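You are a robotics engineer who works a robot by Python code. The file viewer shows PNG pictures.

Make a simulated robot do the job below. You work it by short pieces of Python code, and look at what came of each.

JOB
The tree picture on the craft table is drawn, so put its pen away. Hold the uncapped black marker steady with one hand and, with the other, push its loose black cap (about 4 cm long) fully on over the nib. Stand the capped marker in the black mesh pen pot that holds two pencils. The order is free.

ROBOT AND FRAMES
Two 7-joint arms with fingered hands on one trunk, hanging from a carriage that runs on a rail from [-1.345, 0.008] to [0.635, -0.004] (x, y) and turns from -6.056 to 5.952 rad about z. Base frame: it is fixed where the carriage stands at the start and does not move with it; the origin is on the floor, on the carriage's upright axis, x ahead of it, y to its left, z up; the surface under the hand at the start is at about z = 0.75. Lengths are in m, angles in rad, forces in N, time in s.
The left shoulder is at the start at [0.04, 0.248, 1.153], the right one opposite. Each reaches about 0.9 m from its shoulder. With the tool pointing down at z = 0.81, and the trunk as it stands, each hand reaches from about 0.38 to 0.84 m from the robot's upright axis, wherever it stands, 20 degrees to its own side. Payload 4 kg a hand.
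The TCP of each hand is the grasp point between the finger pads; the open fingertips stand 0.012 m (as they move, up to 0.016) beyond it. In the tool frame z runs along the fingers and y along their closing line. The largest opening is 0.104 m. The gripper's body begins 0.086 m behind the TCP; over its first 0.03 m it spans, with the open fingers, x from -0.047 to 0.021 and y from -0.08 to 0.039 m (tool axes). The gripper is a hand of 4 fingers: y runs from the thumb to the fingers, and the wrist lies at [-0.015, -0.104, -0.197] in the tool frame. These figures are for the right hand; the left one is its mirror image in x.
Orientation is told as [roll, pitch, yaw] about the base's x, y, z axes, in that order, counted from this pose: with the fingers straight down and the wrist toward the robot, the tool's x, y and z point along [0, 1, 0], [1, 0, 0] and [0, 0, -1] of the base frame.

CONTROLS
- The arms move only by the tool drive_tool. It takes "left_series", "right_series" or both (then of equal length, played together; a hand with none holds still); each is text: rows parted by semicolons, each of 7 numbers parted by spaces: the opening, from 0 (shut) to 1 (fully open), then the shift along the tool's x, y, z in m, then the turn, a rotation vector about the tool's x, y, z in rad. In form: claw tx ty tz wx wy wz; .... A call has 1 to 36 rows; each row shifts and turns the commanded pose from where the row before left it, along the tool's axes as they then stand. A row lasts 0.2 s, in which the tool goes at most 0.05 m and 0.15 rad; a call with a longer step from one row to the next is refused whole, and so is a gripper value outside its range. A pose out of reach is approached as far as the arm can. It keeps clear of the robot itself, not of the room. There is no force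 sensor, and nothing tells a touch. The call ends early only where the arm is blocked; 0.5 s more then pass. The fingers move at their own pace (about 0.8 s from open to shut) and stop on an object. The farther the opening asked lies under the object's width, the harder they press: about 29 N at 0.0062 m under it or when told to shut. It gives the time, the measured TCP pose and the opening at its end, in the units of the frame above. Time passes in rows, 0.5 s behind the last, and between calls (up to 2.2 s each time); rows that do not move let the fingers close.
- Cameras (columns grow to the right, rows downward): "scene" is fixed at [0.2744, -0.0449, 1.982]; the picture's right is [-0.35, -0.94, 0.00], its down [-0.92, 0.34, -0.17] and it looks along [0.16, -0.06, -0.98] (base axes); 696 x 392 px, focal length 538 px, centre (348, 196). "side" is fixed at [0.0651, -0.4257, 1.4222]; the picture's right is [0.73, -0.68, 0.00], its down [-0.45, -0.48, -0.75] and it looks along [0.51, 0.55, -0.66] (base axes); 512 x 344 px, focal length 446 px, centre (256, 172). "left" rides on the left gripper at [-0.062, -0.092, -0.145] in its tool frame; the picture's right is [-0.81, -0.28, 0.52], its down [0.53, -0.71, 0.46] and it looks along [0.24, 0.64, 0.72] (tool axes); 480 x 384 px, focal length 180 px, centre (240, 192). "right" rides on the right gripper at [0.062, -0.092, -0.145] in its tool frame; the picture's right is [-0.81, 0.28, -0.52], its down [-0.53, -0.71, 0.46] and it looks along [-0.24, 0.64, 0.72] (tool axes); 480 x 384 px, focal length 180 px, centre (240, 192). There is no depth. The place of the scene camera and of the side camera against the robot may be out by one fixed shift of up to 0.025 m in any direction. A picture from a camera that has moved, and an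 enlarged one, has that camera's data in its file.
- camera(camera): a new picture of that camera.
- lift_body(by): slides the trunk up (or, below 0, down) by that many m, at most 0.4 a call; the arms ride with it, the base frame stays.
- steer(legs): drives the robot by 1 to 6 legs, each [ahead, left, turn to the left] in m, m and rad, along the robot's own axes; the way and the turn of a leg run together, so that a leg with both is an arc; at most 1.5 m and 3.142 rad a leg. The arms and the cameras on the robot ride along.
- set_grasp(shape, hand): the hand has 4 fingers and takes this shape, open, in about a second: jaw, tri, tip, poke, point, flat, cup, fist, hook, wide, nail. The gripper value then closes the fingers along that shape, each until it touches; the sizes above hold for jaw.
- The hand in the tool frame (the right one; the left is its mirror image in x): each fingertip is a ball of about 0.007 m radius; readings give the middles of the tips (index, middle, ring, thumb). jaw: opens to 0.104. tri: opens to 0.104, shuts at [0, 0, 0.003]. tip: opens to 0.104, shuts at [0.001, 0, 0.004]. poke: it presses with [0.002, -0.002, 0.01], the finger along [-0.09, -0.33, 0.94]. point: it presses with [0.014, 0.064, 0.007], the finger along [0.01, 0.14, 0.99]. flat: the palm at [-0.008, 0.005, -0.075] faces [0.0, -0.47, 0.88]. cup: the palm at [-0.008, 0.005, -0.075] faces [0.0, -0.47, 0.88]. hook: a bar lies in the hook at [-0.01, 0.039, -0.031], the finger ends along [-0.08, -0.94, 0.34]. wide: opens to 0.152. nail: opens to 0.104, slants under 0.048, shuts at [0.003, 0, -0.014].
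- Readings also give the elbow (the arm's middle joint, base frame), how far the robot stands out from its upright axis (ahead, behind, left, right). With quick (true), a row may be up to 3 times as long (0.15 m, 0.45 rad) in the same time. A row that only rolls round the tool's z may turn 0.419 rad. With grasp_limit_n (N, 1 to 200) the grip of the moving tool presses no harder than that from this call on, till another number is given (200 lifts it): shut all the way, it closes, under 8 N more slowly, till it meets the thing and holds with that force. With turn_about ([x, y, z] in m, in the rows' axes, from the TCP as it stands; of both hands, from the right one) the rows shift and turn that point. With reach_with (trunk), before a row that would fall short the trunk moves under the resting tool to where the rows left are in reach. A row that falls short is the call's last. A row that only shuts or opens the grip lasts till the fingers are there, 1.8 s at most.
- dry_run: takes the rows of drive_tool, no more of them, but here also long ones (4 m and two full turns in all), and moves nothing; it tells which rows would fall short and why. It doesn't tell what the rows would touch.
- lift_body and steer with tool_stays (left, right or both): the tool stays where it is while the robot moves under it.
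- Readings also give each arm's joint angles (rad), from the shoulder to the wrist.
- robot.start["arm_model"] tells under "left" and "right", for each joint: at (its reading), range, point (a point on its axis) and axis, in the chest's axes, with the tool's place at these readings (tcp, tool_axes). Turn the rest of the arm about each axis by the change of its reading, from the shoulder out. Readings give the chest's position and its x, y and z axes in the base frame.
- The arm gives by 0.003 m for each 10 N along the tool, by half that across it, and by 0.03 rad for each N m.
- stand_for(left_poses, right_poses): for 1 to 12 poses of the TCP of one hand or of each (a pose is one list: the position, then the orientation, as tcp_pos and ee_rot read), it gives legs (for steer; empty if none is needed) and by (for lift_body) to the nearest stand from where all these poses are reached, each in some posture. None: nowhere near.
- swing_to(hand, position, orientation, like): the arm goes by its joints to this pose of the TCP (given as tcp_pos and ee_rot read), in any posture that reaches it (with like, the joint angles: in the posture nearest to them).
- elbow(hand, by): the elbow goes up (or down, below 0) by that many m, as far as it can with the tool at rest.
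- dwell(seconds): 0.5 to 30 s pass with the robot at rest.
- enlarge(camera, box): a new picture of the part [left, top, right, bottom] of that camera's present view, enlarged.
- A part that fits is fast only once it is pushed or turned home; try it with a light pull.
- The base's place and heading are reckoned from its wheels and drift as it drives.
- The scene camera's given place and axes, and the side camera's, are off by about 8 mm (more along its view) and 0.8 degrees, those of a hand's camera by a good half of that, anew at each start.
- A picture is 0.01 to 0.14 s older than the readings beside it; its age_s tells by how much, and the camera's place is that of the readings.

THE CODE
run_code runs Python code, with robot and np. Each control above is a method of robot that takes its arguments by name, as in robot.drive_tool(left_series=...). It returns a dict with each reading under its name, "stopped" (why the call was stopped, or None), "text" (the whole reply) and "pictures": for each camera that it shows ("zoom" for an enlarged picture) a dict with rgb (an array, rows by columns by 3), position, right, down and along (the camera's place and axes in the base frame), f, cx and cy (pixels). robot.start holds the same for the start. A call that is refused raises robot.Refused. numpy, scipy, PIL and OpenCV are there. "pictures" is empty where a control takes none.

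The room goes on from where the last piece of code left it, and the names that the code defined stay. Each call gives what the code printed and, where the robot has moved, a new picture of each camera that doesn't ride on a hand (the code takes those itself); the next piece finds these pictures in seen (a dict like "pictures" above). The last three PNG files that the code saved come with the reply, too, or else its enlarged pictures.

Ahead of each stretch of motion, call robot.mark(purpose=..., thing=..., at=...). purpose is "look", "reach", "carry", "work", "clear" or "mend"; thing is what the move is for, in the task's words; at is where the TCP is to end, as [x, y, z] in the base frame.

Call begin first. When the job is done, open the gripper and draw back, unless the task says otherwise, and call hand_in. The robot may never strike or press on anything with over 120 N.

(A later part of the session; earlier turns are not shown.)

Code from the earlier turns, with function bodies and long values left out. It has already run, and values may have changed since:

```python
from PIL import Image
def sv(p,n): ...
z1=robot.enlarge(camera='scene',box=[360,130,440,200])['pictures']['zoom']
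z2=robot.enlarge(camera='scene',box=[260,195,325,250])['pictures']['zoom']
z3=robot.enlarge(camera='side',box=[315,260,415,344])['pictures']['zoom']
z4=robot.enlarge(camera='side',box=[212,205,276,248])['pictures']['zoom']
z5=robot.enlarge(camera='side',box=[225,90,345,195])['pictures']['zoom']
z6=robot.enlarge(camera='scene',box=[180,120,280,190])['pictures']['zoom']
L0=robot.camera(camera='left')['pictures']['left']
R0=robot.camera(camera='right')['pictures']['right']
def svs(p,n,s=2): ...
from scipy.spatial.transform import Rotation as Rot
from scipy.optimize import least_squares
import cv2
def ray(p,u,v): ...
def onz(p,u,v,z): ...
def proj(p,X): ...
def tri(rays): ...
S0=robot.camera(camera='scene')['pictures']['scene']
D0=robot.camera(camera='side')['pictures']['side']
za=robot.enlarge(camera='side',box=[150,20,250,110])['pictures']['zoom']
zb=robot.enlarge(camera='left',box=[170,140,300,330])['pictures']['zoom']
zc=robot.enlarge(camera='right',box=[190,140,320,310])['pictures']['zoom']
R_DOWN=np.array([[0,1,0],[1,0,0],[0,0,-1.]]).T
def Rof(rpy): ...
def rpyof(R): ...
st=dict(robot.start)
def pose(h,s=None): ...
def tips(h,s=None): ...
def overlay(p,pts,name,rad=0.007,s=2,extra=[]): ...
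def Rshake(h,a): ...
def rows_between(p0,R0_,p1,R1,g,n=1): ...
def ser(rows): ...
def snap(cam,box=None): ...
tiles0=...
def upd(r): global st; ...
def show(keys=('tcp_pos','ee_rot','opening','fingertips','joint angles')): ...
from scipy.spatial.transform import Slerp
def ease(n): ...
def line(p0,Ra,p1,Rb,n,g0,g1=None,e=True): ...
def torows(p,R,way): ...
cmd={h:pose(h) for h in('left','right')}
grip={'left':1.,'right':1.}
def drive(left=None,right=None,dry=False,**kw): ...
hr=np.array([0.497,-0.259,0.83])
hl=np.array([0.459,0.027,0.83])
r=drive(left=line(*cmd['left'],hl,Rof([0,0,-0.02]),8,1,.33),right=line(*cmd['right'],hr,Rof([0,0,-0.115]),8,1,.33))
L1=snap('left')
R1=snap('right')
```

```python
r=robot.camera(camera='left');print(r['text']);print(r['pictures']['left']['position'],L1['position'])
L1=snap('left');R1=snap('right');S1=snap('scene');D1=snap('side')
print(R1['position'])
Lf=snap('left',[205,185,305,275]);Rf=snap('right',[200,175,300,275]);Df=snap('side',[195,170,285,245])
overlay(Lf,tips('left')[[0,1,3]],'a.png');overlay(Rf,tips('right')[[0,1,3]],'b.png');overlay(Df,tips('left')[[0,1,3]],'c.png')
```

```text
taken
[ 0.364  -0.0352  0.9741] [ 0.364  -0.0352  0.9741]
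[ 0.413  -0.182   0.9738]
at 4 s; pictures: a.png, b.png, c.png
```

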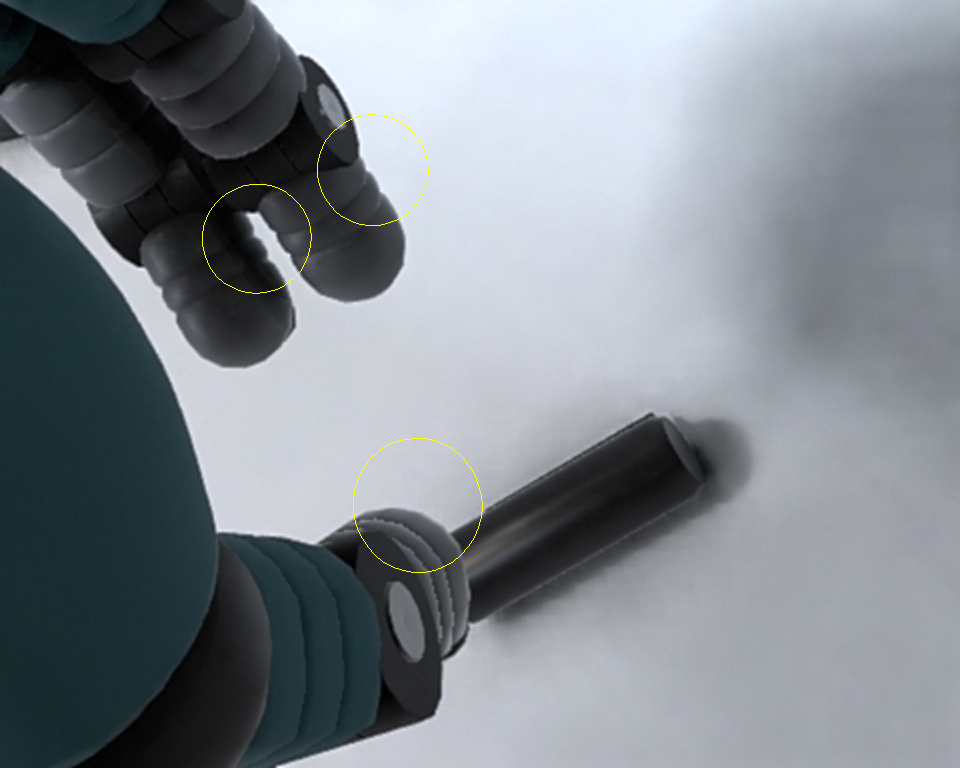

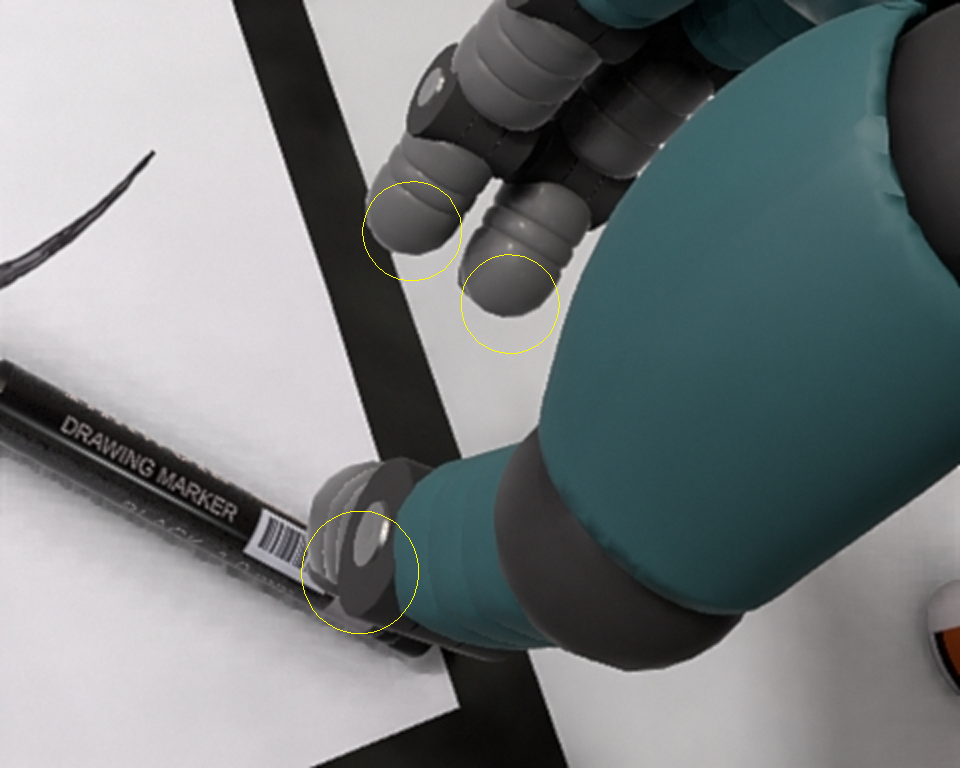

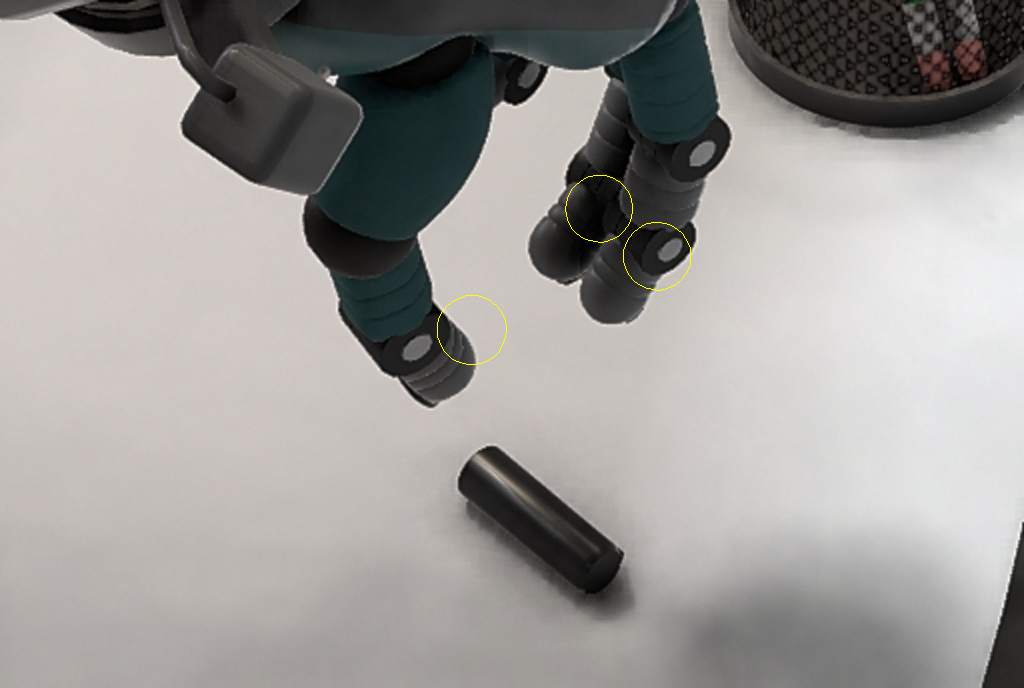

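```python
CORR={c:np.zeros(7) for c in('left','right','scene','side')}  # rotvec(cam axes), shift(cam axes), focal scale
def fix(p,c=None,extra=None):
    c=CORR[p['cam']] if c is None else c
    M=np.array([p['right'],p['down'],p['along']],float).T
    U,_,Vt=np.linalg.svd(M);M=U@Vt
    pos=np.array(p['position'])+M@c[3:6];M2=M@Rot.from_rotvec(c[:3]).as_matrix()
    if extra is not None:
        pos=pos+extra[3:];M2=Rot.from_rotvec(extra[:3]).as_matrix()@M2
    q=dict(p);q.update(position=pos,right=M2[:,0],down=M2[:,1],along=M2[:,2],f=p['f']*(1+c[6]));return q
def projN(p,X):
    d=X-p['position'];a=d@p['along']
    return np.stack([p['cx']+p['f']*(d@p['right'])/a,p['cy']+p['f']*(d@p['down'])/a],-1),a
def tileset(cam,boxes): return [snap(cam,b) for b in boxes]
V={}
V['L0']=[L0]+tiles0['left'];V['R0']=[R0]+tiles0['right'];V['S0']=[S0,z1,z2,z6];V['D0']=[D0,z3,z4,z5]
V['L1']=[L1]+tileset('left',[[240,60,400,188],[320,40,480,168],[320,120,480,248],[170,40,290,136]])
V['R1']=[R1]+tileset('right',[[30,70,190,198],[110,90,270,218],[30,170,190,298],[110,200,270,328],[20,256,180,384],[130,10,250,106]])
V['S1']=[S1]+tileset('scene',[[270,85,420,170],[270,155,420,240],[200,0,330,73],[80,190,230,275]])
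V['D1']=[D1]+tileset('side',[[260,190,410,290],[260,244,410,344],[350,120,470,200]])
X0,X1,Y0,Y1,RES=0.36,0.96,-0.38,0.16,0.0004
gx=np.arange(X0,X1,RES);gy=np.arange(Y0,Y1,RES)
def ortho(view,z,ex=None):
    G=np.stack([*np.meshgrid(gx,gy,indexing='ij'),np.full((len(gx),len(gy)),z)],-1)
    out=np.zeros(G.shape[:2],np.float32);best=np.zeros(G.shape[:2])
    for p in view:
        q=fix(p,extra=ex);uv,a=projN(q,G);h,w=p['rgb'].shape[:2]
        ok=(a>0.02)&(uv[...,0]>1)&(uv[...,0]<w-1)&(uv[...,1]>1)&(uv[...,1]<h-1)&(p['f']>best)
        g=cv2.cvtColor(p['rgb'],cv2.COLOR_RGB2GRAY).astype(np.float32)
        im=cv2.remap(g,(uv[...,0]-.5).astype(np.float32),(uv[...,1]-.5).astype(np.float32),cv2.INTER_LINEAR)
        out[ok]=im[ok];best[ok]=p['f']
    return out
O={k:ortho(v,0.75) for k,v in V.items()}
mos=np.vstack([np.hstack([O[k][::-3,::-3] for k in ks]) for ks in(('L0','R0','S0','D0'),('L1','R1','S1','D1'))])
Image.fromarray(mos.astype(np.uint8)).save('a.png')
Image.fromarray(O['R1'][::-1,::-1].astype(np.uint8)).save('b.png');print(O['R1'].shape)
```

```text
(1500, 1350)
at 4 s; pictures: a.png, b.png
```

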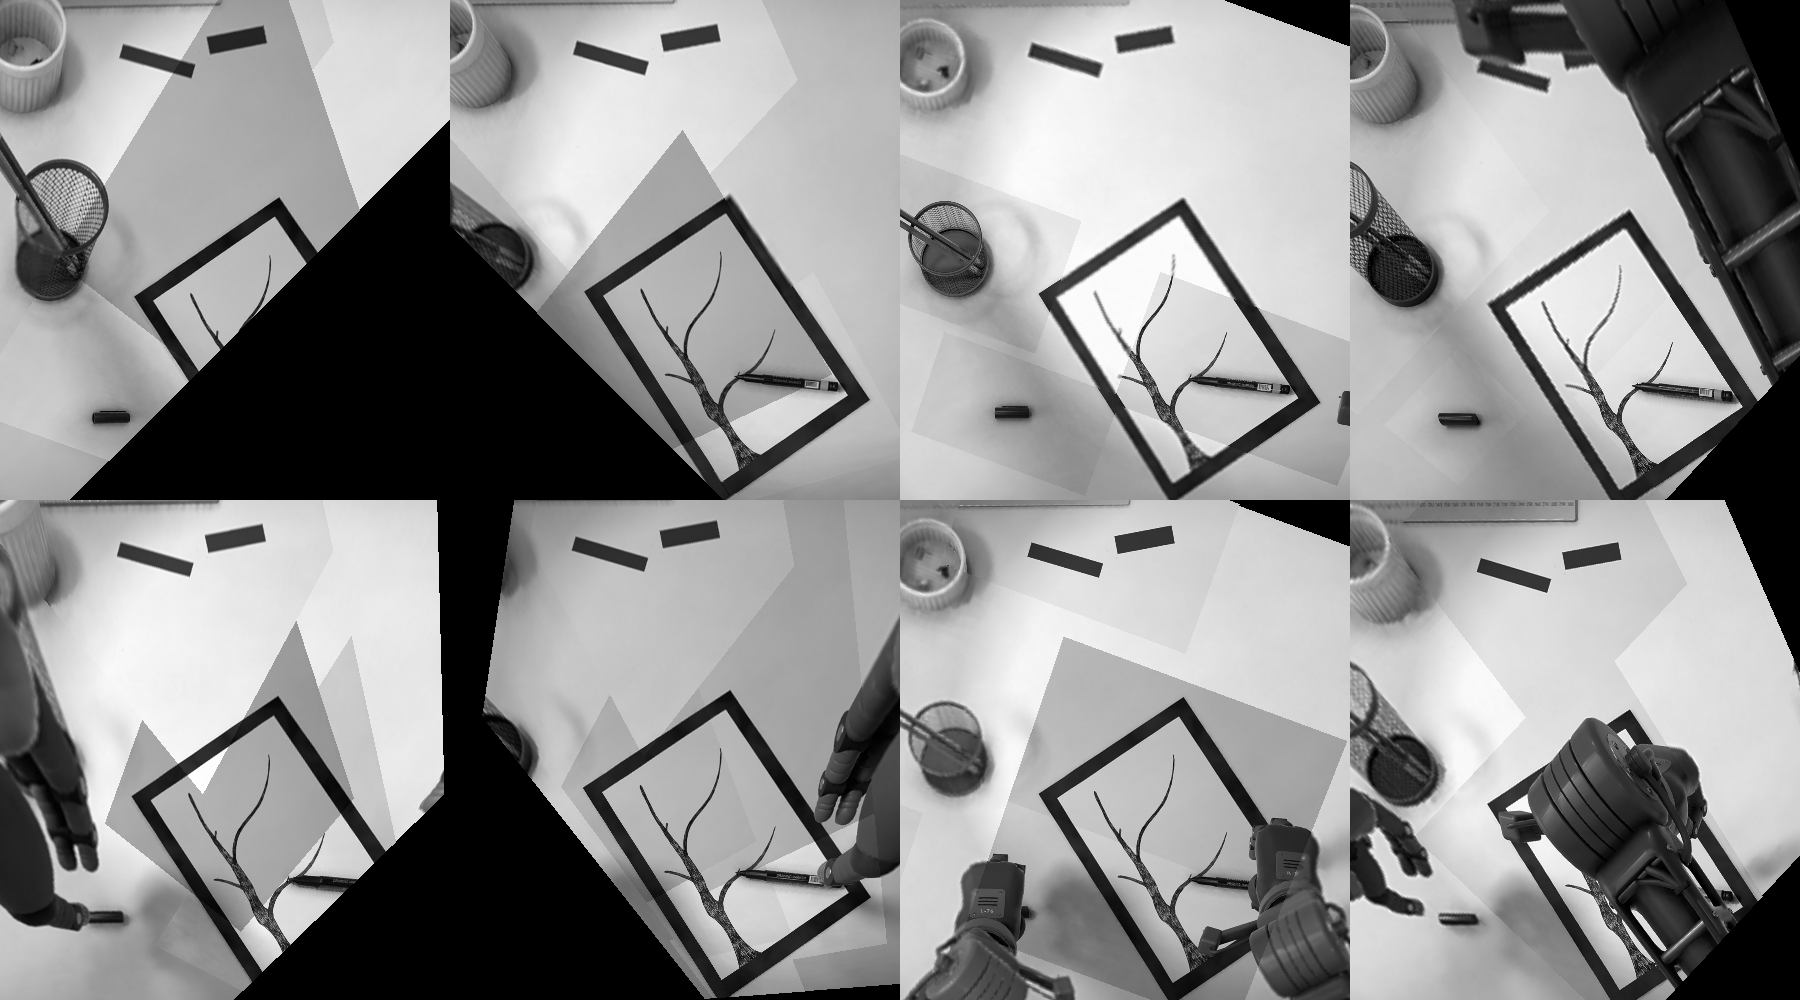

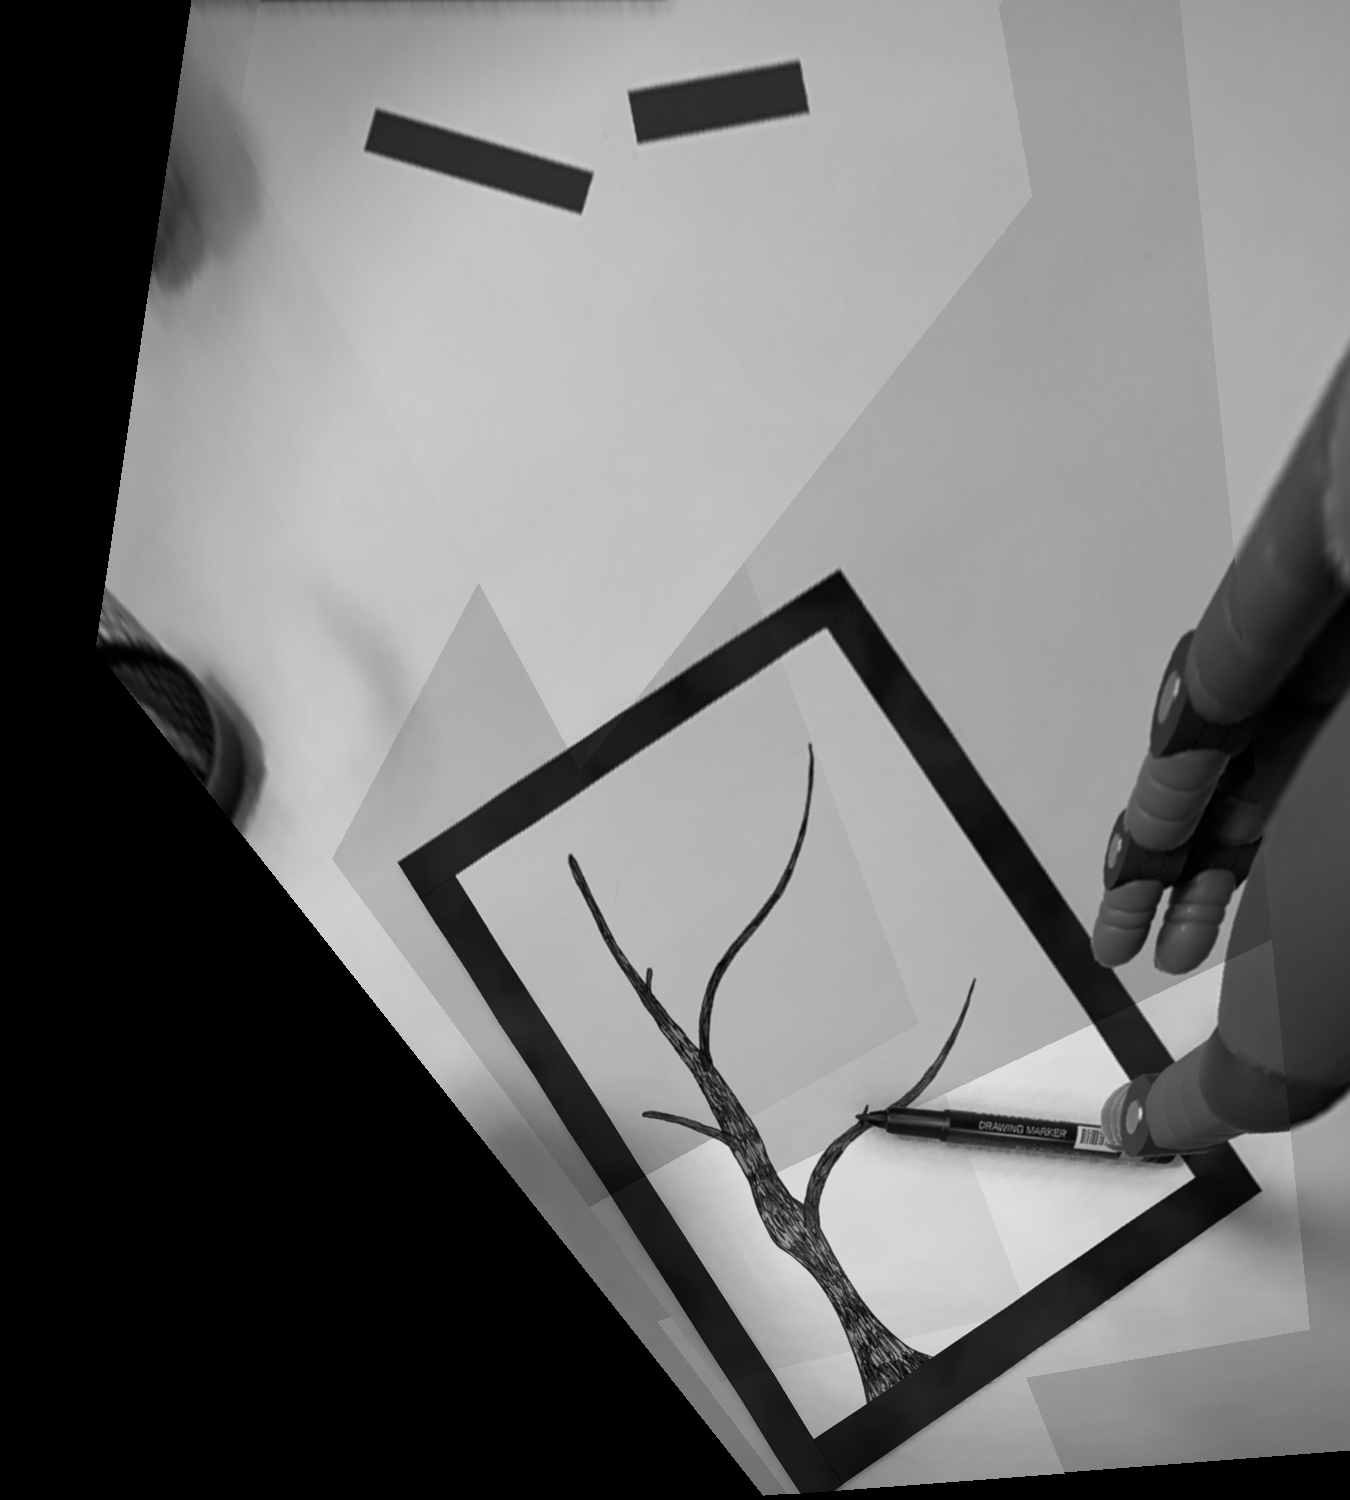

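```python
FP=[(428,868),(833,600),(1228,1185),(815,1440),(572,870),(811,760),(648,985),(703,1055),(660,1115),(735,1140),(800,1220),(972,995),(895,1370),(372,130),(587,193),(634,117),(804,87)]
F=np.array([[gx[-1]-r*RES,gy[-1]-c*RES,0.75] for c,r in FP]);ZT=0.75;EX={k:np.zeros(6) for k in V}
def patch(view,C,half,ex=None,res=RES):
    n=int(round(half/res));a=np.arange(-n,n+1)*res
    G=np.stack([*np.meshgrid(C[0]+a,C[1]+a,indexing='ij'),np.full((len(a),len(a)),C[2])],-1)
    best=None
    for p in sorted(view,key=lambda p:-p['f']):
        q=fix(p,extra=ex);uv,d=projN(q,G);h,w=p['rgb'].shape[:2]
        m=max(0,n-int(0.017/res));core=uv[m:len(a)-m,m:len(a)-m]
        if d.min()>0.02 and core[...,0].min()>1 and core[...,0].max()<w-1 and core[...,1].min()>1 and core[...,1].max()<h-1:
            g=cv2.cvtColor(p['rgb'],cv2.COLOR_RGB2GRAY).astype(np.float32)
            return cv2.GaussianBlur(cv2.remap(g,(uv[...,0]-.5).astype(np.float32),(uv[...,1]-.5).astype(np.float32),cv2.INTER_LINEAR,borderMode=cv2.BORDER_REPLICATE),(0,0),1.0),p
    return None,None
def match(keys,search,thr=0.85):
    obs=[]
    for i,C in enumerate(F):
        T=TEMPL[i]
        if T is None: continue
        for k in keys:
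            I,p=patch(V[k],C,0.016+search,EX[k])
            if I is None: continue
            m=cv2.matchTemplate(I,T,cv2.TM_CCOEFF_NORMED);a,b=np.unravel_index(m.argmax(),m.shape)
            if m[a,b]<thr or a in(0,m.shape[0]-1) or b in(0,m.shape[1]-1): continue
            sp=lambda l,c,r:0.5*(l-r)/(l-2*c+r)
            da=a+sp(m[a-1,b],m[a,b],m[a+1,b])-(m.shape[0]-1)/2;db=b+sp(m[a,b-1],m[a,b],m[a,b+1])-(m.shape[1]-1)/2
            uv=proj(fix(p,extra=EX[k]),C+[da*RES,db*RES,0]);obs.append((k,p,i,uv))
    return obs
def mktempl():
    global TEMPL
    TEMPL=[patch(V['R1'],C,0.016,EX['R1'])[0] for C in F]
# fingertip observations: (view key, picture, hand, finger, pixel, sigma m)
FT=[('L1',Lf,'left',0,(351,248),.0007),('L1',Lf,'left',1,(236,312),.0007),('L1',Lf,'left',3,(403,575),.0012),
    ('R1',Rf,'right',0,(413,207),.0007),('R1',Rf,'right',1,(510,268),.0007),('R1',Rf,'right',3,(368,520),.0012),
    ('D1',Df,'left',0,(612,293),.001),('D1',Df,'left',1,(560,248),.001),('D1',Df,'left',3,(441,369),.001),
    ('L0',zb,'left',0,(456,199),.0008),('L0',zb,'left',1,(409,230),.0008),('L0',zb,'left',2,(356,252),.001),('L0',zb,'left',3,(582,672),.001),
    ('R0',zc,'right',0,(460,186),.0008),('R0',zc,'right',1,(509,221),.0008),('R0',zc,'right',3,(335,662),.001),
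    ('D0',za,'left',0,(745,470),.0012),('D0',za,'left',3,(380,622),.0012)]
CAMS=['left','right','scene','side']
def solve(obs,verbose=True):
    global F,ZT
    hv=[k for k in V if k[0] in 'LR']
    def unpack(x):
        C={c:x[7*i:7*i+7] for i,c in enumerate(CAMS)};o=28
        E={k:np.zeros(6) for k in V}
        for k in hv: E[k]=x[o:o+6];o+=6
        z=x[o];P=np.c_[x[o+1:].reshape(-1,2),np.full(len(F),z)];P[13:,2]-=0.0003
        return C,E,z,P
    def res(x,split=False):
        C,E,z,P=unpack(x);r=[];cache={}
        for k,p,i,uv in obs:
            if id(p) not in cache: cache[id(p)]=fix(p,C[p['cam']],E[k])
            q=cache[id(p)];base={'left':180,'right':180,'scene':538,'side':446}[p['cam']]
            s=(0.12 if p['f']>1.5*base else 0.25)*p['f']/base
            r+=list((proj(q,P[i])-uv)/s)
        r2=[]
        for k,p,h,j,uv,s in FT:
            X=tips(h,p['st'])[j]
            hk=h[0].upper()+k[1:]
            if hk in E and p['cam']!=h: X=X+E[hk][3:]
            q=fix(p,C[p['cam']],None if p['cam']==h else E[k]);d=(X-q['position'])@q['along']
            r2+=list((proj(q,X)-np.array(uv)/2)*d/q['f']/s)
        r3=[]
        for c in CAMS:
            hand=c in('left','right');r3+=list(C[c]/np.array([.008 if hand else .014]*3+[.005 if hand else .015]*3+[.003]))
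        for k in hv: r3+=list(E[k]/np.array([.002]*3+[.0007]*3))
        r3.append((z-.75)/.01)
        return (np.array(r),np.array(r2),np.array(r3)) if split else np.r_[r,r2,r3]
    x0=np.r_[np.concatenate([CORR[c] for c in CAMS]),np.concatenate([EX[k] for k in hv]),ZT,F[:,:2].ravel()]
    s=least_squares(res,x0,loss='soft_l1',x_scale=1e-3,max_nfev=40)
    C,E,ZT,F=unpack(s.x);CORR.update(C);EX.update(E)
    if verbose:
        a,b,c=res(s.x,True);print('n',len(obs),'rms',np.sqrt((a**2).mean()),np.sqrt((b**2).mean()),np.sqrt((c**2).mean()))
        cov=np.linalg.pinv(s.jac.T@s.jac);print('z',ZT,'+-',np.sqrt(cov[28+6*len(hv),28+6*len(hv)]))
        for c in CAMS: print(c,CORR[c])
        for k in hv: print(k,EX[k])
        print(b.reshape(-1,2).round(1).tolist())
mktempl();obs=match(list(V),0.026,0.8);print({k:sum(o[0]==k for o in obs) for k in V});solve(obs,False)
mktempl();obs=match(list(V),0.004,0.85);print({k:sum(o[0]==k for o in obs) for k in V});solve(obs)
```

```text
{'L0': 8, 'R0': 16, 'S0': 17, 'D0': 13, 'L1': 14, 'R1': 17, 'S1': 15, 'D1': 6}
{'L0': 8, 'R0': 16, 'S0': 16, 'D0': 13, 'L1': 14, 'R1': 17, 'S1': 15, 'D1': 8}
n 107 rms 0.33341217118814387 1.1593624074877307 0.5167630110474638
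z 0.7515137353396201 +- 0.0015756310109318996
left [ 0.0089  0.0066  0.0073  0.0012 -0.006   0.0076 -0.0003]
right [ 0.0021  0.0081  0.0027 -0.0027  0.0037 -0.0002  0.0003]
scene [-0.0085 -0.0008 -0.0021 -0.0005 -0.0124 -0.0042 -0.0001]
side [-0.0016 -0.0004 -0.0032  0.0085 -0.0098 -0.0108 -0.0008]
L0 [ 0.0001  0.0002 -0.0003 -0.0003 -0.0001  0.0001]
R0 [ 0.0005 -0.0004 -0.0001  0.0004  0.0007  0.0003]
L1 [ 0.0003 -0.0003 -0.0004  0.0002 -0.0001 -0.0003]
R1 [-0.0007 -0.0003 -0.     -0.0003 -0.0004 -0.0001]
[[0.6, -1.9], [-0.3, -0.6], [-0.1, 2.0], [1.4, 0.0], [1.6, 2.4], [0.4, 2.3], [1.3, 0.1], [0.3, -0.5], [-1.4, -0.5], [-1.0, 0.3], [1.1, 0.7], [-0.1, 1.0], [0.6, -2.0], [-2.5, -0.2], [-1.2, -0.5], [-0.9, -1.5], [-0.4, -0.2], [-0.8, -0.1]]
at 4 s; pictures: none, as the robot has not moved
```

```python
def fx(p,k): return fix(p,extra=EX[k])
print('nib',tri([ray(fx(z1,'S0'),181,252),ray(fx(z3,'D0'),142,76),ray(fx(tiles0['right'][1],'R0'),241,78)]))
print('tail',tri([ray(fx(z1,'S0'),464,184),ray(fx(z3,'D0'),353,276),ray(fx(tiles0['right'][1],'R0'),414,184)]))
print('cap closed',tri([ray(fx(z2,'S0'),396,175),ray(fx(z4,'D0'),305,220),ray(fx(Lf,'L1'),683/2,449/2),ray(fx(Df,'D1'),603/2,573/2)]))
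print('cap open',tri([ray(fx(z2,'S0'),277,216),ray(fx(z4,'D0'),194,130),ray(fx(Df,'D1'),479/2,469/2)]))
print('pot rim',tri([ray(fx(z6,'S0'),344,175),ray(fx(z5,'D0'),249,163),ray(fx(zb,'L0'),779/2,114/2)]))
print('pot base',tri([ray(fx(z6,'S0'),392,228),ray(fx(z5,'D0'),244,266)]))
def drawcyl(im,q,A,u,prof,s,col=(0,255,0)):
    u=u/np.linalg.norm(u);a=np.cross(u,[.3,.2,.9]);a/=np.linalg.norm(a);b=np.cross(u,a)
    for t,r_ in prof:
        P=np.array([proj(q,A+u*t+r_*(np.cos(w)*a+np.sin(w)*b))*s-.5 for w in np.linspace(0,2*np.pi,40)])
        cv2.polylines(im,[(P*16).round().astype(np.int32)],True,col,1,cv2.LINE_AA,4)
def big(p,s=2,gam=1.0):
    im=cv2.resize(p['rgb'],None,fx=s,fy=s,interpolation=cv2.INTER_CUBIC)
    return ((im/255.)**gam*255).astype(np.uint8).copy()
Rm=snap('right',[150,195,260,283]);Lm=snap('left',[392,60,480,140]);Lc=snap('left',[235,215,295,270])
Image.fromarray(big(Rm,2,.7)).save('a.png');Image.fromarray(big(z2,2,.6)[200:580,450:950]).resize((1250,950)).save('b.png');Image.fromarray(big(z1,3,.7)[450:830,480:1450]).save('c.png')
```

```text
nib (array([ 0.5063, -0.1841,  0.7574]), array([0.0005, 0.0004, 0.0007]))
tail (array([ 0.4925, -0.304 ,  0.7601]), array([0.0007, 0.0008, 0.0003]))
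cap closed (array([0.4654, 0.0058, 0.7563]), array([0.0004, 0.0003, 0.0002, 0.0001]))
cap open (array([0.4651, 0.0467, 0.757 ]), array([0.0005, 0.0004, 0.0001]))
pot rim (array([0.6447, 0.0948, 0.8455]), array([0.0017, 0.0007, 0.0023]))
pot base (array([0.6465, 0.0957, 0.7535]), array([0., 0.]))
at 4 s; pictures: a.png, b.png, c.png
```

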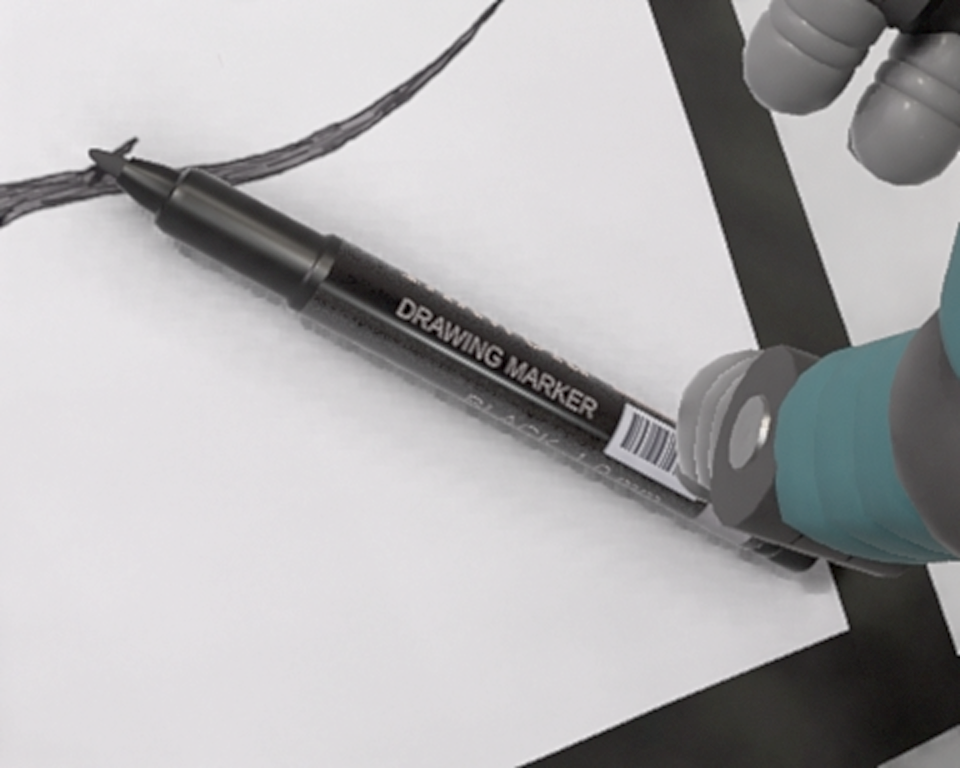

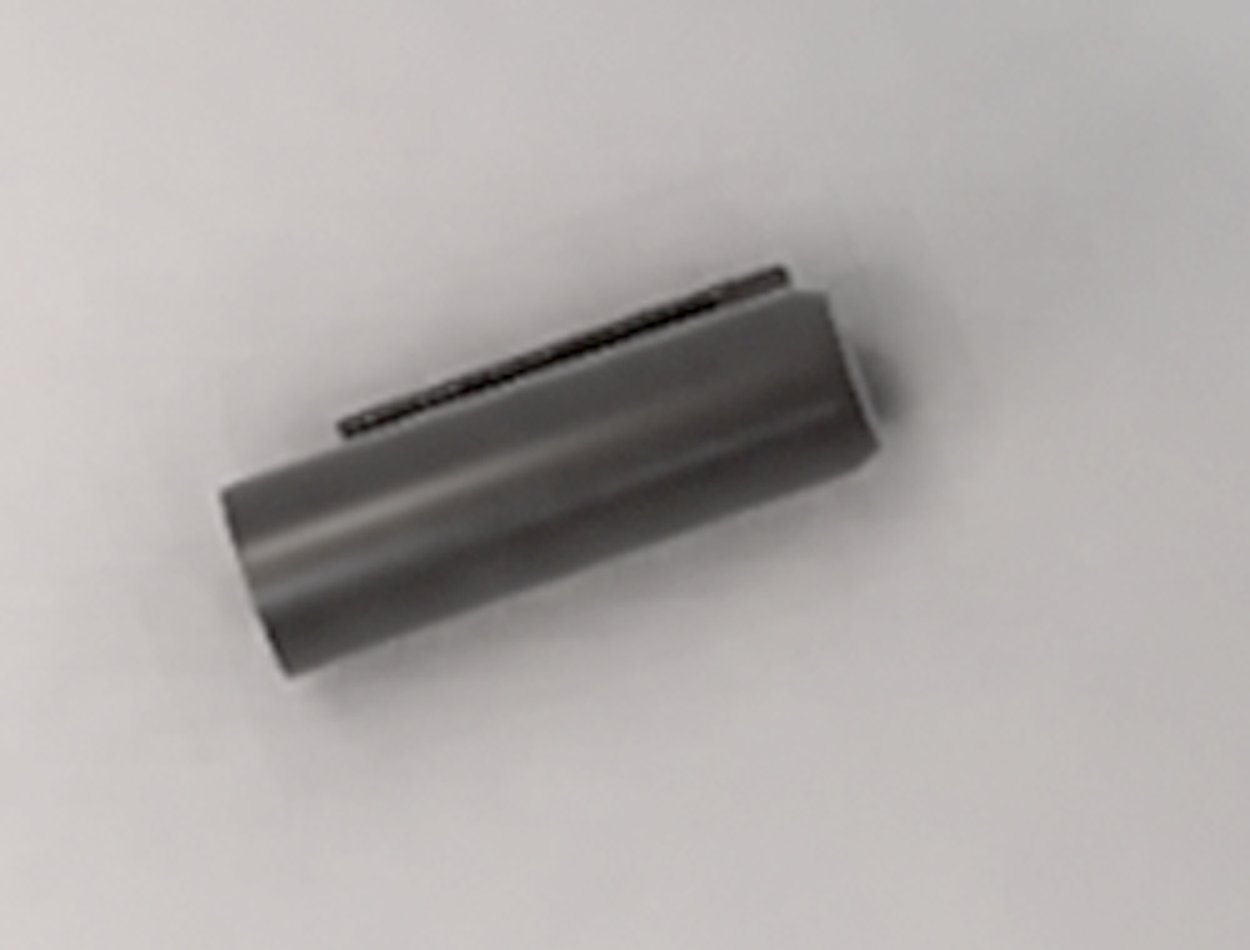

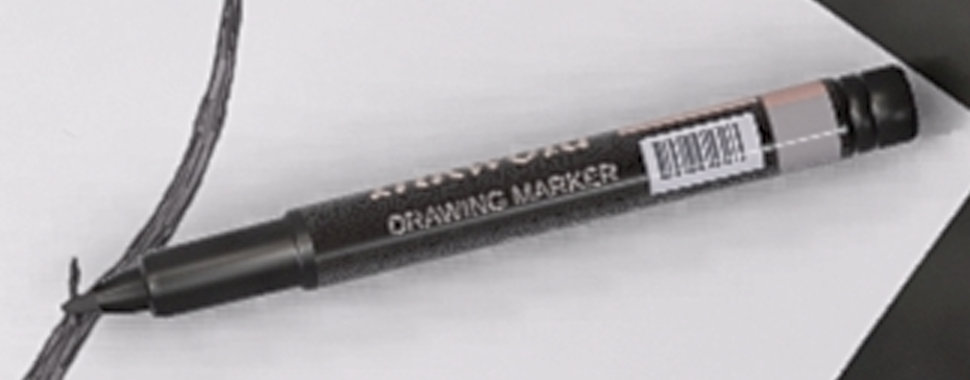

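```python
def aim(h,P,R=None,ex=np.zeros(3)):
    p,Rm_=pose(h);return cmd[h][0]+(np.array(P)-(p+ex)),(cmd[h][1] if R is None else R)
gr=np.array([0.4975,-0.2606,0.7665]);gl=np.array([0.4650,0.0237,0.7655])
robot.mark(purpose='reach',thing='black marker (right hand) and its cap (left hand)',at=[0.4975,-0.2606,0.762])
pl,Rl=aim('left',gl,Rof([0,0,0.003]),EX['L1'][3:]);pr,Rr=aim('right',gr,None,EX['R1'][3:])
r=drive(left=line(*cmd['left'],pl,Rl,5,.33,.28),right=line(*cmd['right'],pr,Rr,5,.33,.26))
show(('fingertips',))
V['L2']=[snap('left')]+tileset('left',[[240,60,400,188],[320,20,480,148],[320,100,480,228],[150,0,310,128]])
V['R2']=[snap('right')]+tileset('right',[[0,10,160,138],[110,30,270,158],[0,130,160,258],[110,170,270,298],[20,256,180,384],[130,0,250,96]])
V['S2']=[snap('scene')];V['D2']=[snap('side')]
for k in('L2','R2','S2','D2'): EX[k]=np.zeros(6)
Lf2=snap('left',[205,195,285,267]);Rf2=snap('right',[195,180,285,260]);Df2=snap('side',[208,195,276,245])
overlay(fix(Lf2),tips('left')[[0,1,3]],'a.png');overlay(fix(Rf2),tips('right')[[0,1,3]],'b.png');overlay(fix(Df2),tips('left')[[0,1,3]],'c.png')
```

```text
left pos [0.4651 0.025  0.767 ] err [-0.0019 -0.0009  0.0004] roterr [0.006 0.002 0.002] open 0.0281
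right pos [ 0.5002 -0.2599  0.7655] err [ 0.0023  0.002  -0.    ] roterr [-0.003   0.0003 -0.    ] open 0.0249
t 5.5 stopped None
t 5.5 stopped None
  left fingertips [[-0.0082, 0.0228, 0.0039], [0.0097, 0.0221, 0.004], [0.0244, -0.0076, -0.0547], [0.0002, -0.0232, 0.0029]]
  right fingertips [[0.0091, 0.0198, 0.0043], [-0.0089, 0.0202, 0.004], [-0.0246, -0.0065, -0.0557], [-0.0001, -0.0172, 0.0024]]
at 5 s; pictures: scene, side, a.png, b.png, c.png
```

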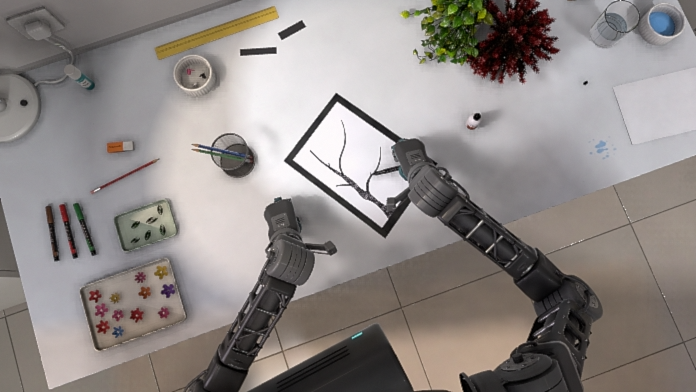

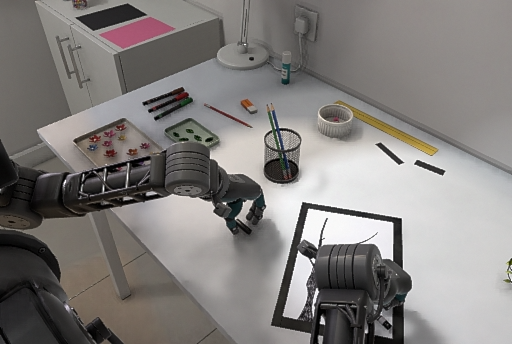

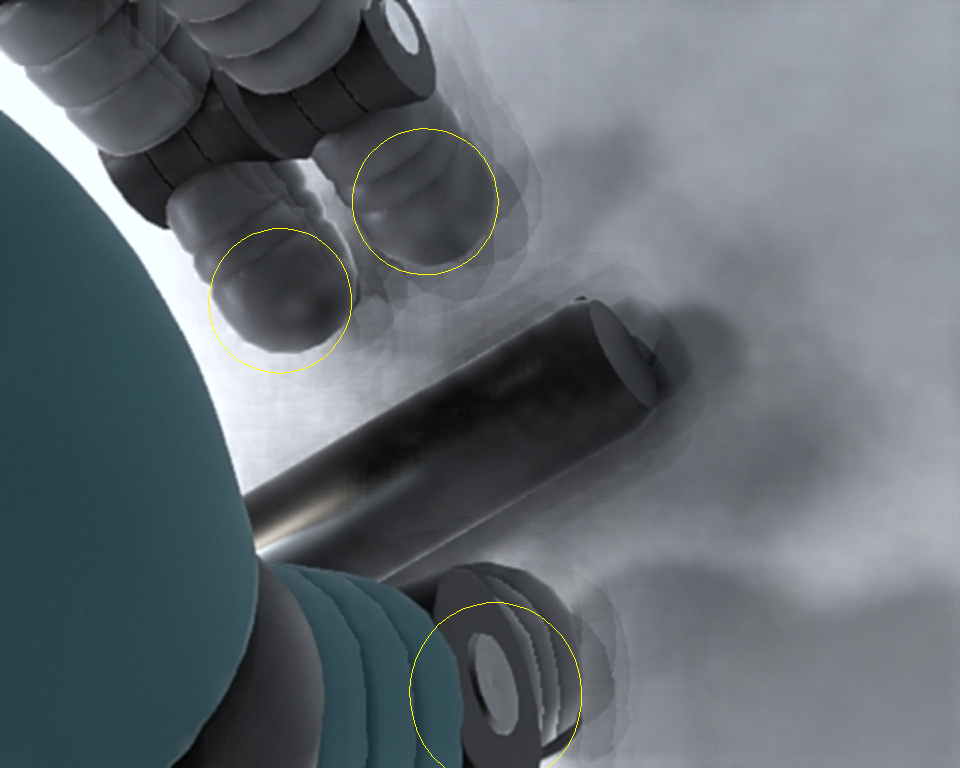

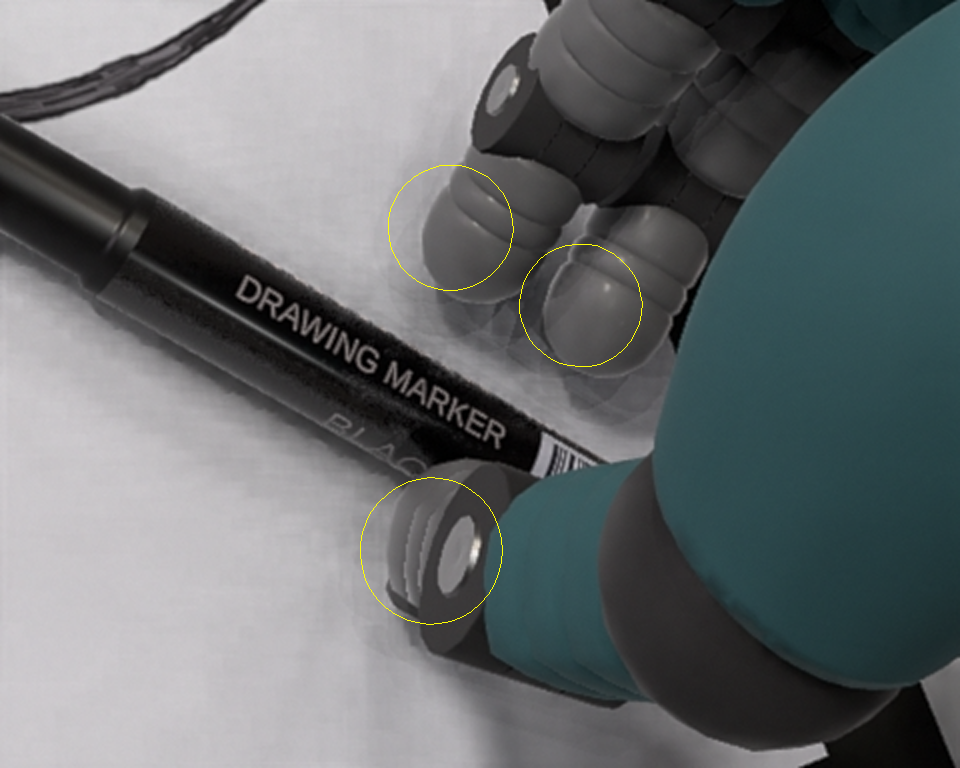

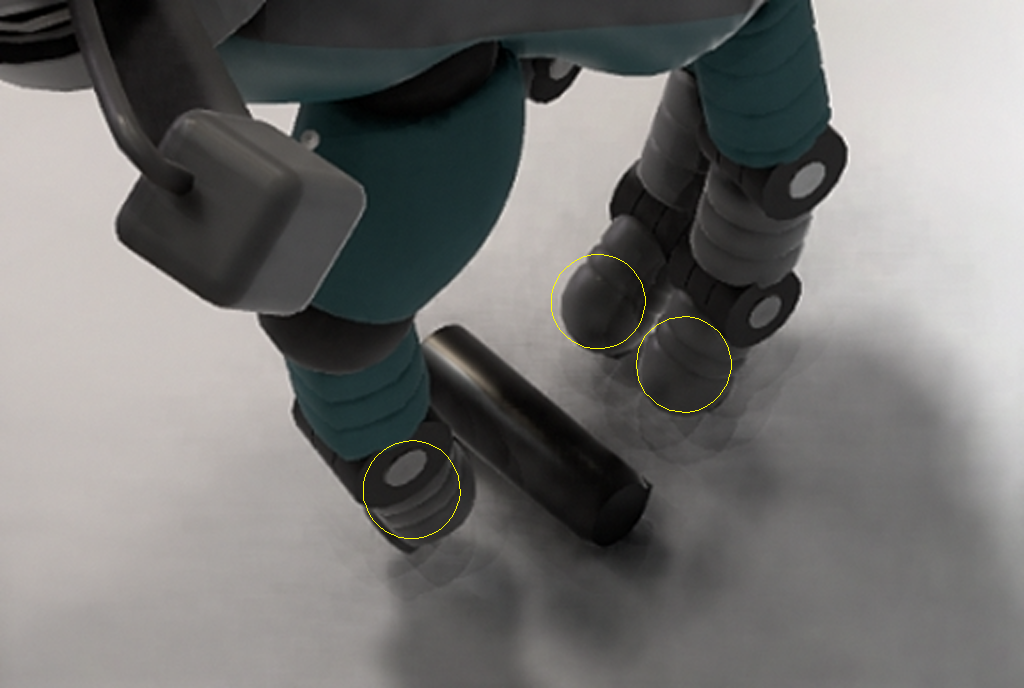

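```python
FT+=[('L2',Lf2,'left',0,(427,199),.0012),('L2',Lf2,'left',1,(284,283),.0012),('L2',Lf2,'left',3,(497,648),.0018),
     ('R2',Rf2,'right',0,(482,243),.0012),('R2',Rf2,'right',1,(606,315),.0012),('R2',Rf2,'right',3,(460,533),.0015),
     ('D2',Df2,'left',0,(683,369),.0012),('D2',Df2,'left',1,(604,306),.0012),('D2',Df2,'left',3,(430,491),.0015)]
mktempl();obs=match(list(V),0.005,0.85);print({k:sum(o[0]==k for o in obs) for k in V});solve(obs)
nib,e=tri([ray(fx(z1,'S0'),181,252),ray(fx(z3,'D0'),142,76),ray(fx(Rm,'R1'),90/2,151/2)]);print('nib',nib,e)
tail,e=tri([ray(fx(z1,'S0'),464,184),ray(fx(z3,'D0'),353,276),ray(fx(tiles0['right'][1],'R0'),414,184)]);print('tail',tail,e)
cc,e=tri([ray(fx(z2,'S0'),396,175),ray(fx(z4,'D0'),305,220),ray(fx(Lf,'L1'),683/2,449/2),ray(fx(Df,'D1'),603/2,573/2),ray(fx(Lf2,'L2'),624/2,353/2)]);print('cap closed',cc,e)
co,e=tri([ray(fx(z2,'S0'),277,216),ray(fx(z4,'D0'),194,130),ray(fx(Df,'D1'),479/2,469/2)]);print('cap open',co,e)
print('L tips',[tri([ray(fx(Lf2,'L2'),a[0]/2,a[1]/2),ray(fx(Df2,'D2'),b[0]/2,b[1]/2)]) for a,b in(((427,199),(683,369)),((284,283),(604,306)),((497,648),(430,491)))])
for h,k in(('left','L2'),('right','R2')): print(h,pose(h)[0]+EX[k][3:],tips(h)+EX[k][3:])
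print('R tips on z',[onz(fx(Rf2,'R2'),u/2,v/2,st['right_tcp_pos'][2]+EX['R2'][5]-dz) for u,v,dz in((482,243,.0037),(606,315,.0037),(460,533,.0027))])
print('L tips on z',[onz(fx(Lf2,'L2'),u/2,v/2,st['left_tcp_pos'][2]+EX['L2'][5]-dz) for u,v,dz in((427,199,.0037),(284,283,.0037),(497,648,.0027))])
MPROF=[(0,.0003),(.012,.0044),(.034,.0055),(.08,.0055),(.12,.0055)];CPROF=[(0,.0063),(.039,.006),(.041,.005)]
im=big(Rf2,2,.7);drawcyl(im,fx(Rf2,'R2'),nib,tail-nib,MPROF+[(.06,.0055)],2);Image.fromarray(im).save('a.png')
im=big(Lf2,2,.7);drawcyl(im,fx(Lf2,'L2'),co,cc-co,CPROF+[(.02,.0062)],2);Image.fromarray(im).save('b.png')
```

```text
{'L0': 8, 'R0': 16, 'S0': 16, 'D0': 13, 'L1': 14, 'R1': 17, 'S1': 15, 'D1': 8, 'L2': 13, 'R2': 15, 'S2': 14, 'D2': 9}
n 158 rms 0.3834418908379385 1.2304555582647603 0.5688363614831589
z 0.752419277528275 +- 0.0012782778499303344
left [ 0.0096  0.0057  0.0078  0.0015 -0.0056  0.0069 -0.0002]
right [ 0.0015  0.0093  0.0031 -0.0038  0.0034 -0.0011  0.0003]
scene [-0.0079 -0.0014 -0.0018  0.0002 -0.0113 -0.0032 -0.0001]
side [-0.0014 -0.     -0.0032  0.0078 -0.01   -0.0096 -0.0014]
L0 [-0.0005  0.0005  0.0002 -0.0002 -0.0001  0.0001]
R0 [ 0.0004 -0.0006  0.0006  0.0003  0.0004  0.0003]
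L1 [-0.0002  0.0001 -0.0001  0.0006  0.0002 -0.0001]
R1 [-0.0002 -0.0004  0.0008 -0.0003 -0.0013  0.0001]
L2 [ 0.0007 -0.0002 -0.0007 -0.0007 -0.0002 -0.0003]
R2 [-0.0004  0.0001 -0.0019  0.0001  0.0008 -0.0002]
[[0.4, -2.4], [-0.3, -1.1], [-0.2, 1.6], [2.6, 0.3], [2.7, 2.6], [1.2, 2.3], [1.8, -0.0], [0.9, -0.6], [-0.9, -0.6], [-1.1, 0.0], [1.1, 0.4], [0.0, 0.7], [0.5, -2.8], [-1.6, 0.1], [-0.3, -0.2], [0.1, -1.8], [0.1, -0.1], [-0.3, 0.0], [-0.2, -0.1], [-0.4, 1.1], [-0.2, 1.7], [-2.3, -1.3], [-1.8, -0.9], [-1.3, 1.1], [0.1, 0.2], [-0.7, 0.2], [-1.8, 0.5]]
nib [ 0.5059 -0.1834  0.7583] [0.0003 0.0002 0.0001]
tail [ 0.4919 -0.3034  0.761 ] [0.0007 0.0008 0.0003]
cap closed [0.4649 0.0058 0.7572] [0.0004 0.0003 0.0002 0.0001 0.0002]
cap open [0.4647 0.0466 0.7579] [0.0005 0.0004 0.0001]
L tips [(array([0.4866, 0.0163, 0.7637]), array([0.0002, 0.0002])), (array([0.4857, 0.0325, 0.7654]), array([0., 0.])), (array([0.4437, 0.0235, 0.7643]), array([0.0001, 0.0001]))]
left [0.4644 0.0248 0.7667] [[0.4872 0.0167 0.7627]
 [0.4865 0.0346 0.7627]
 [0.4568 0.0488 0.8216]
 [0.4412 0.0249 0.7639]]
right [ 0.5003 -0.2591  0.7653] [[ 0.5211 -0.2524  0.761 ]
 [ 0.5194 -0.2703  0.7614]
 [ 0.4911 -0.2826  0.8211]
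 [ 0.4832 -0.2572  0.7629]]
R tips on z [array([ 0.5202, -0.2557,  0.7616]), array([ 0.5191, -0.2731,  0.7616]), array([ 0.4858, -0.2594,  0.7626])]
L tips on z [array([0.4868, 0.0164, 0.763 ]), array([0.4874, 0.0337, 0.763 ]), array([0.4439, 0.0236, 0.764 ])]
at 5 s; pictures: a.png, b.png
```

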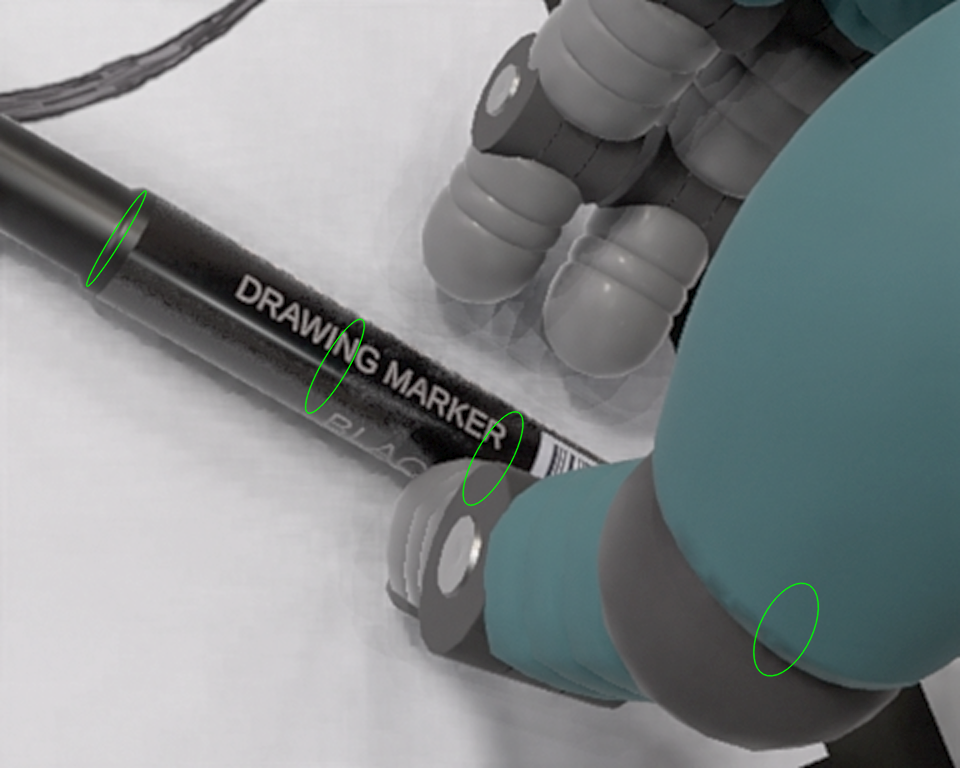

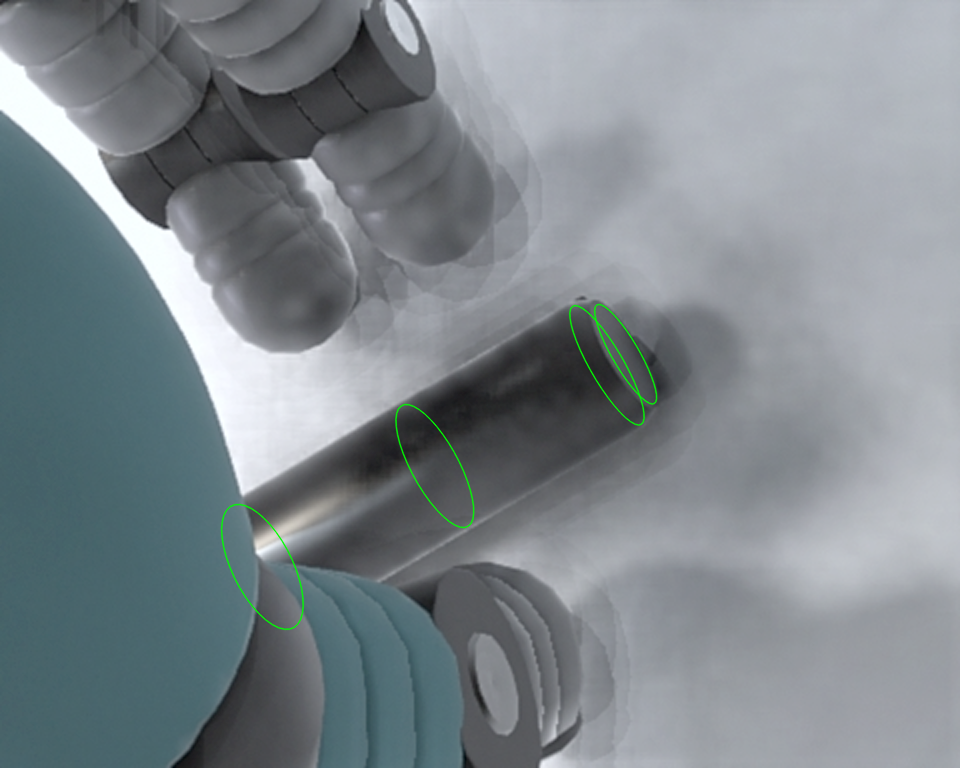

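```python
q=fx(V['L2'][0],'L2');print([proj(q,X) for X in tips('right')])
Lx=snap('left',[410,0,480,70]);overlay(fx(Lx,'L2'),tips('right')[[0,1,3]],'a.png')
Dx=snap('side',[355,270,425,335]);overlay(fix(Dx),tips('right')[[0,1,3]],'b.png')
```

```text
[array([501.4555,   8.9819]), array([531.3016,  -9.7067]), array([ 754.1027, -219.5737]), array([582.7648,   2.5626])]
at 5 s; pictures: a.png, b.png
```

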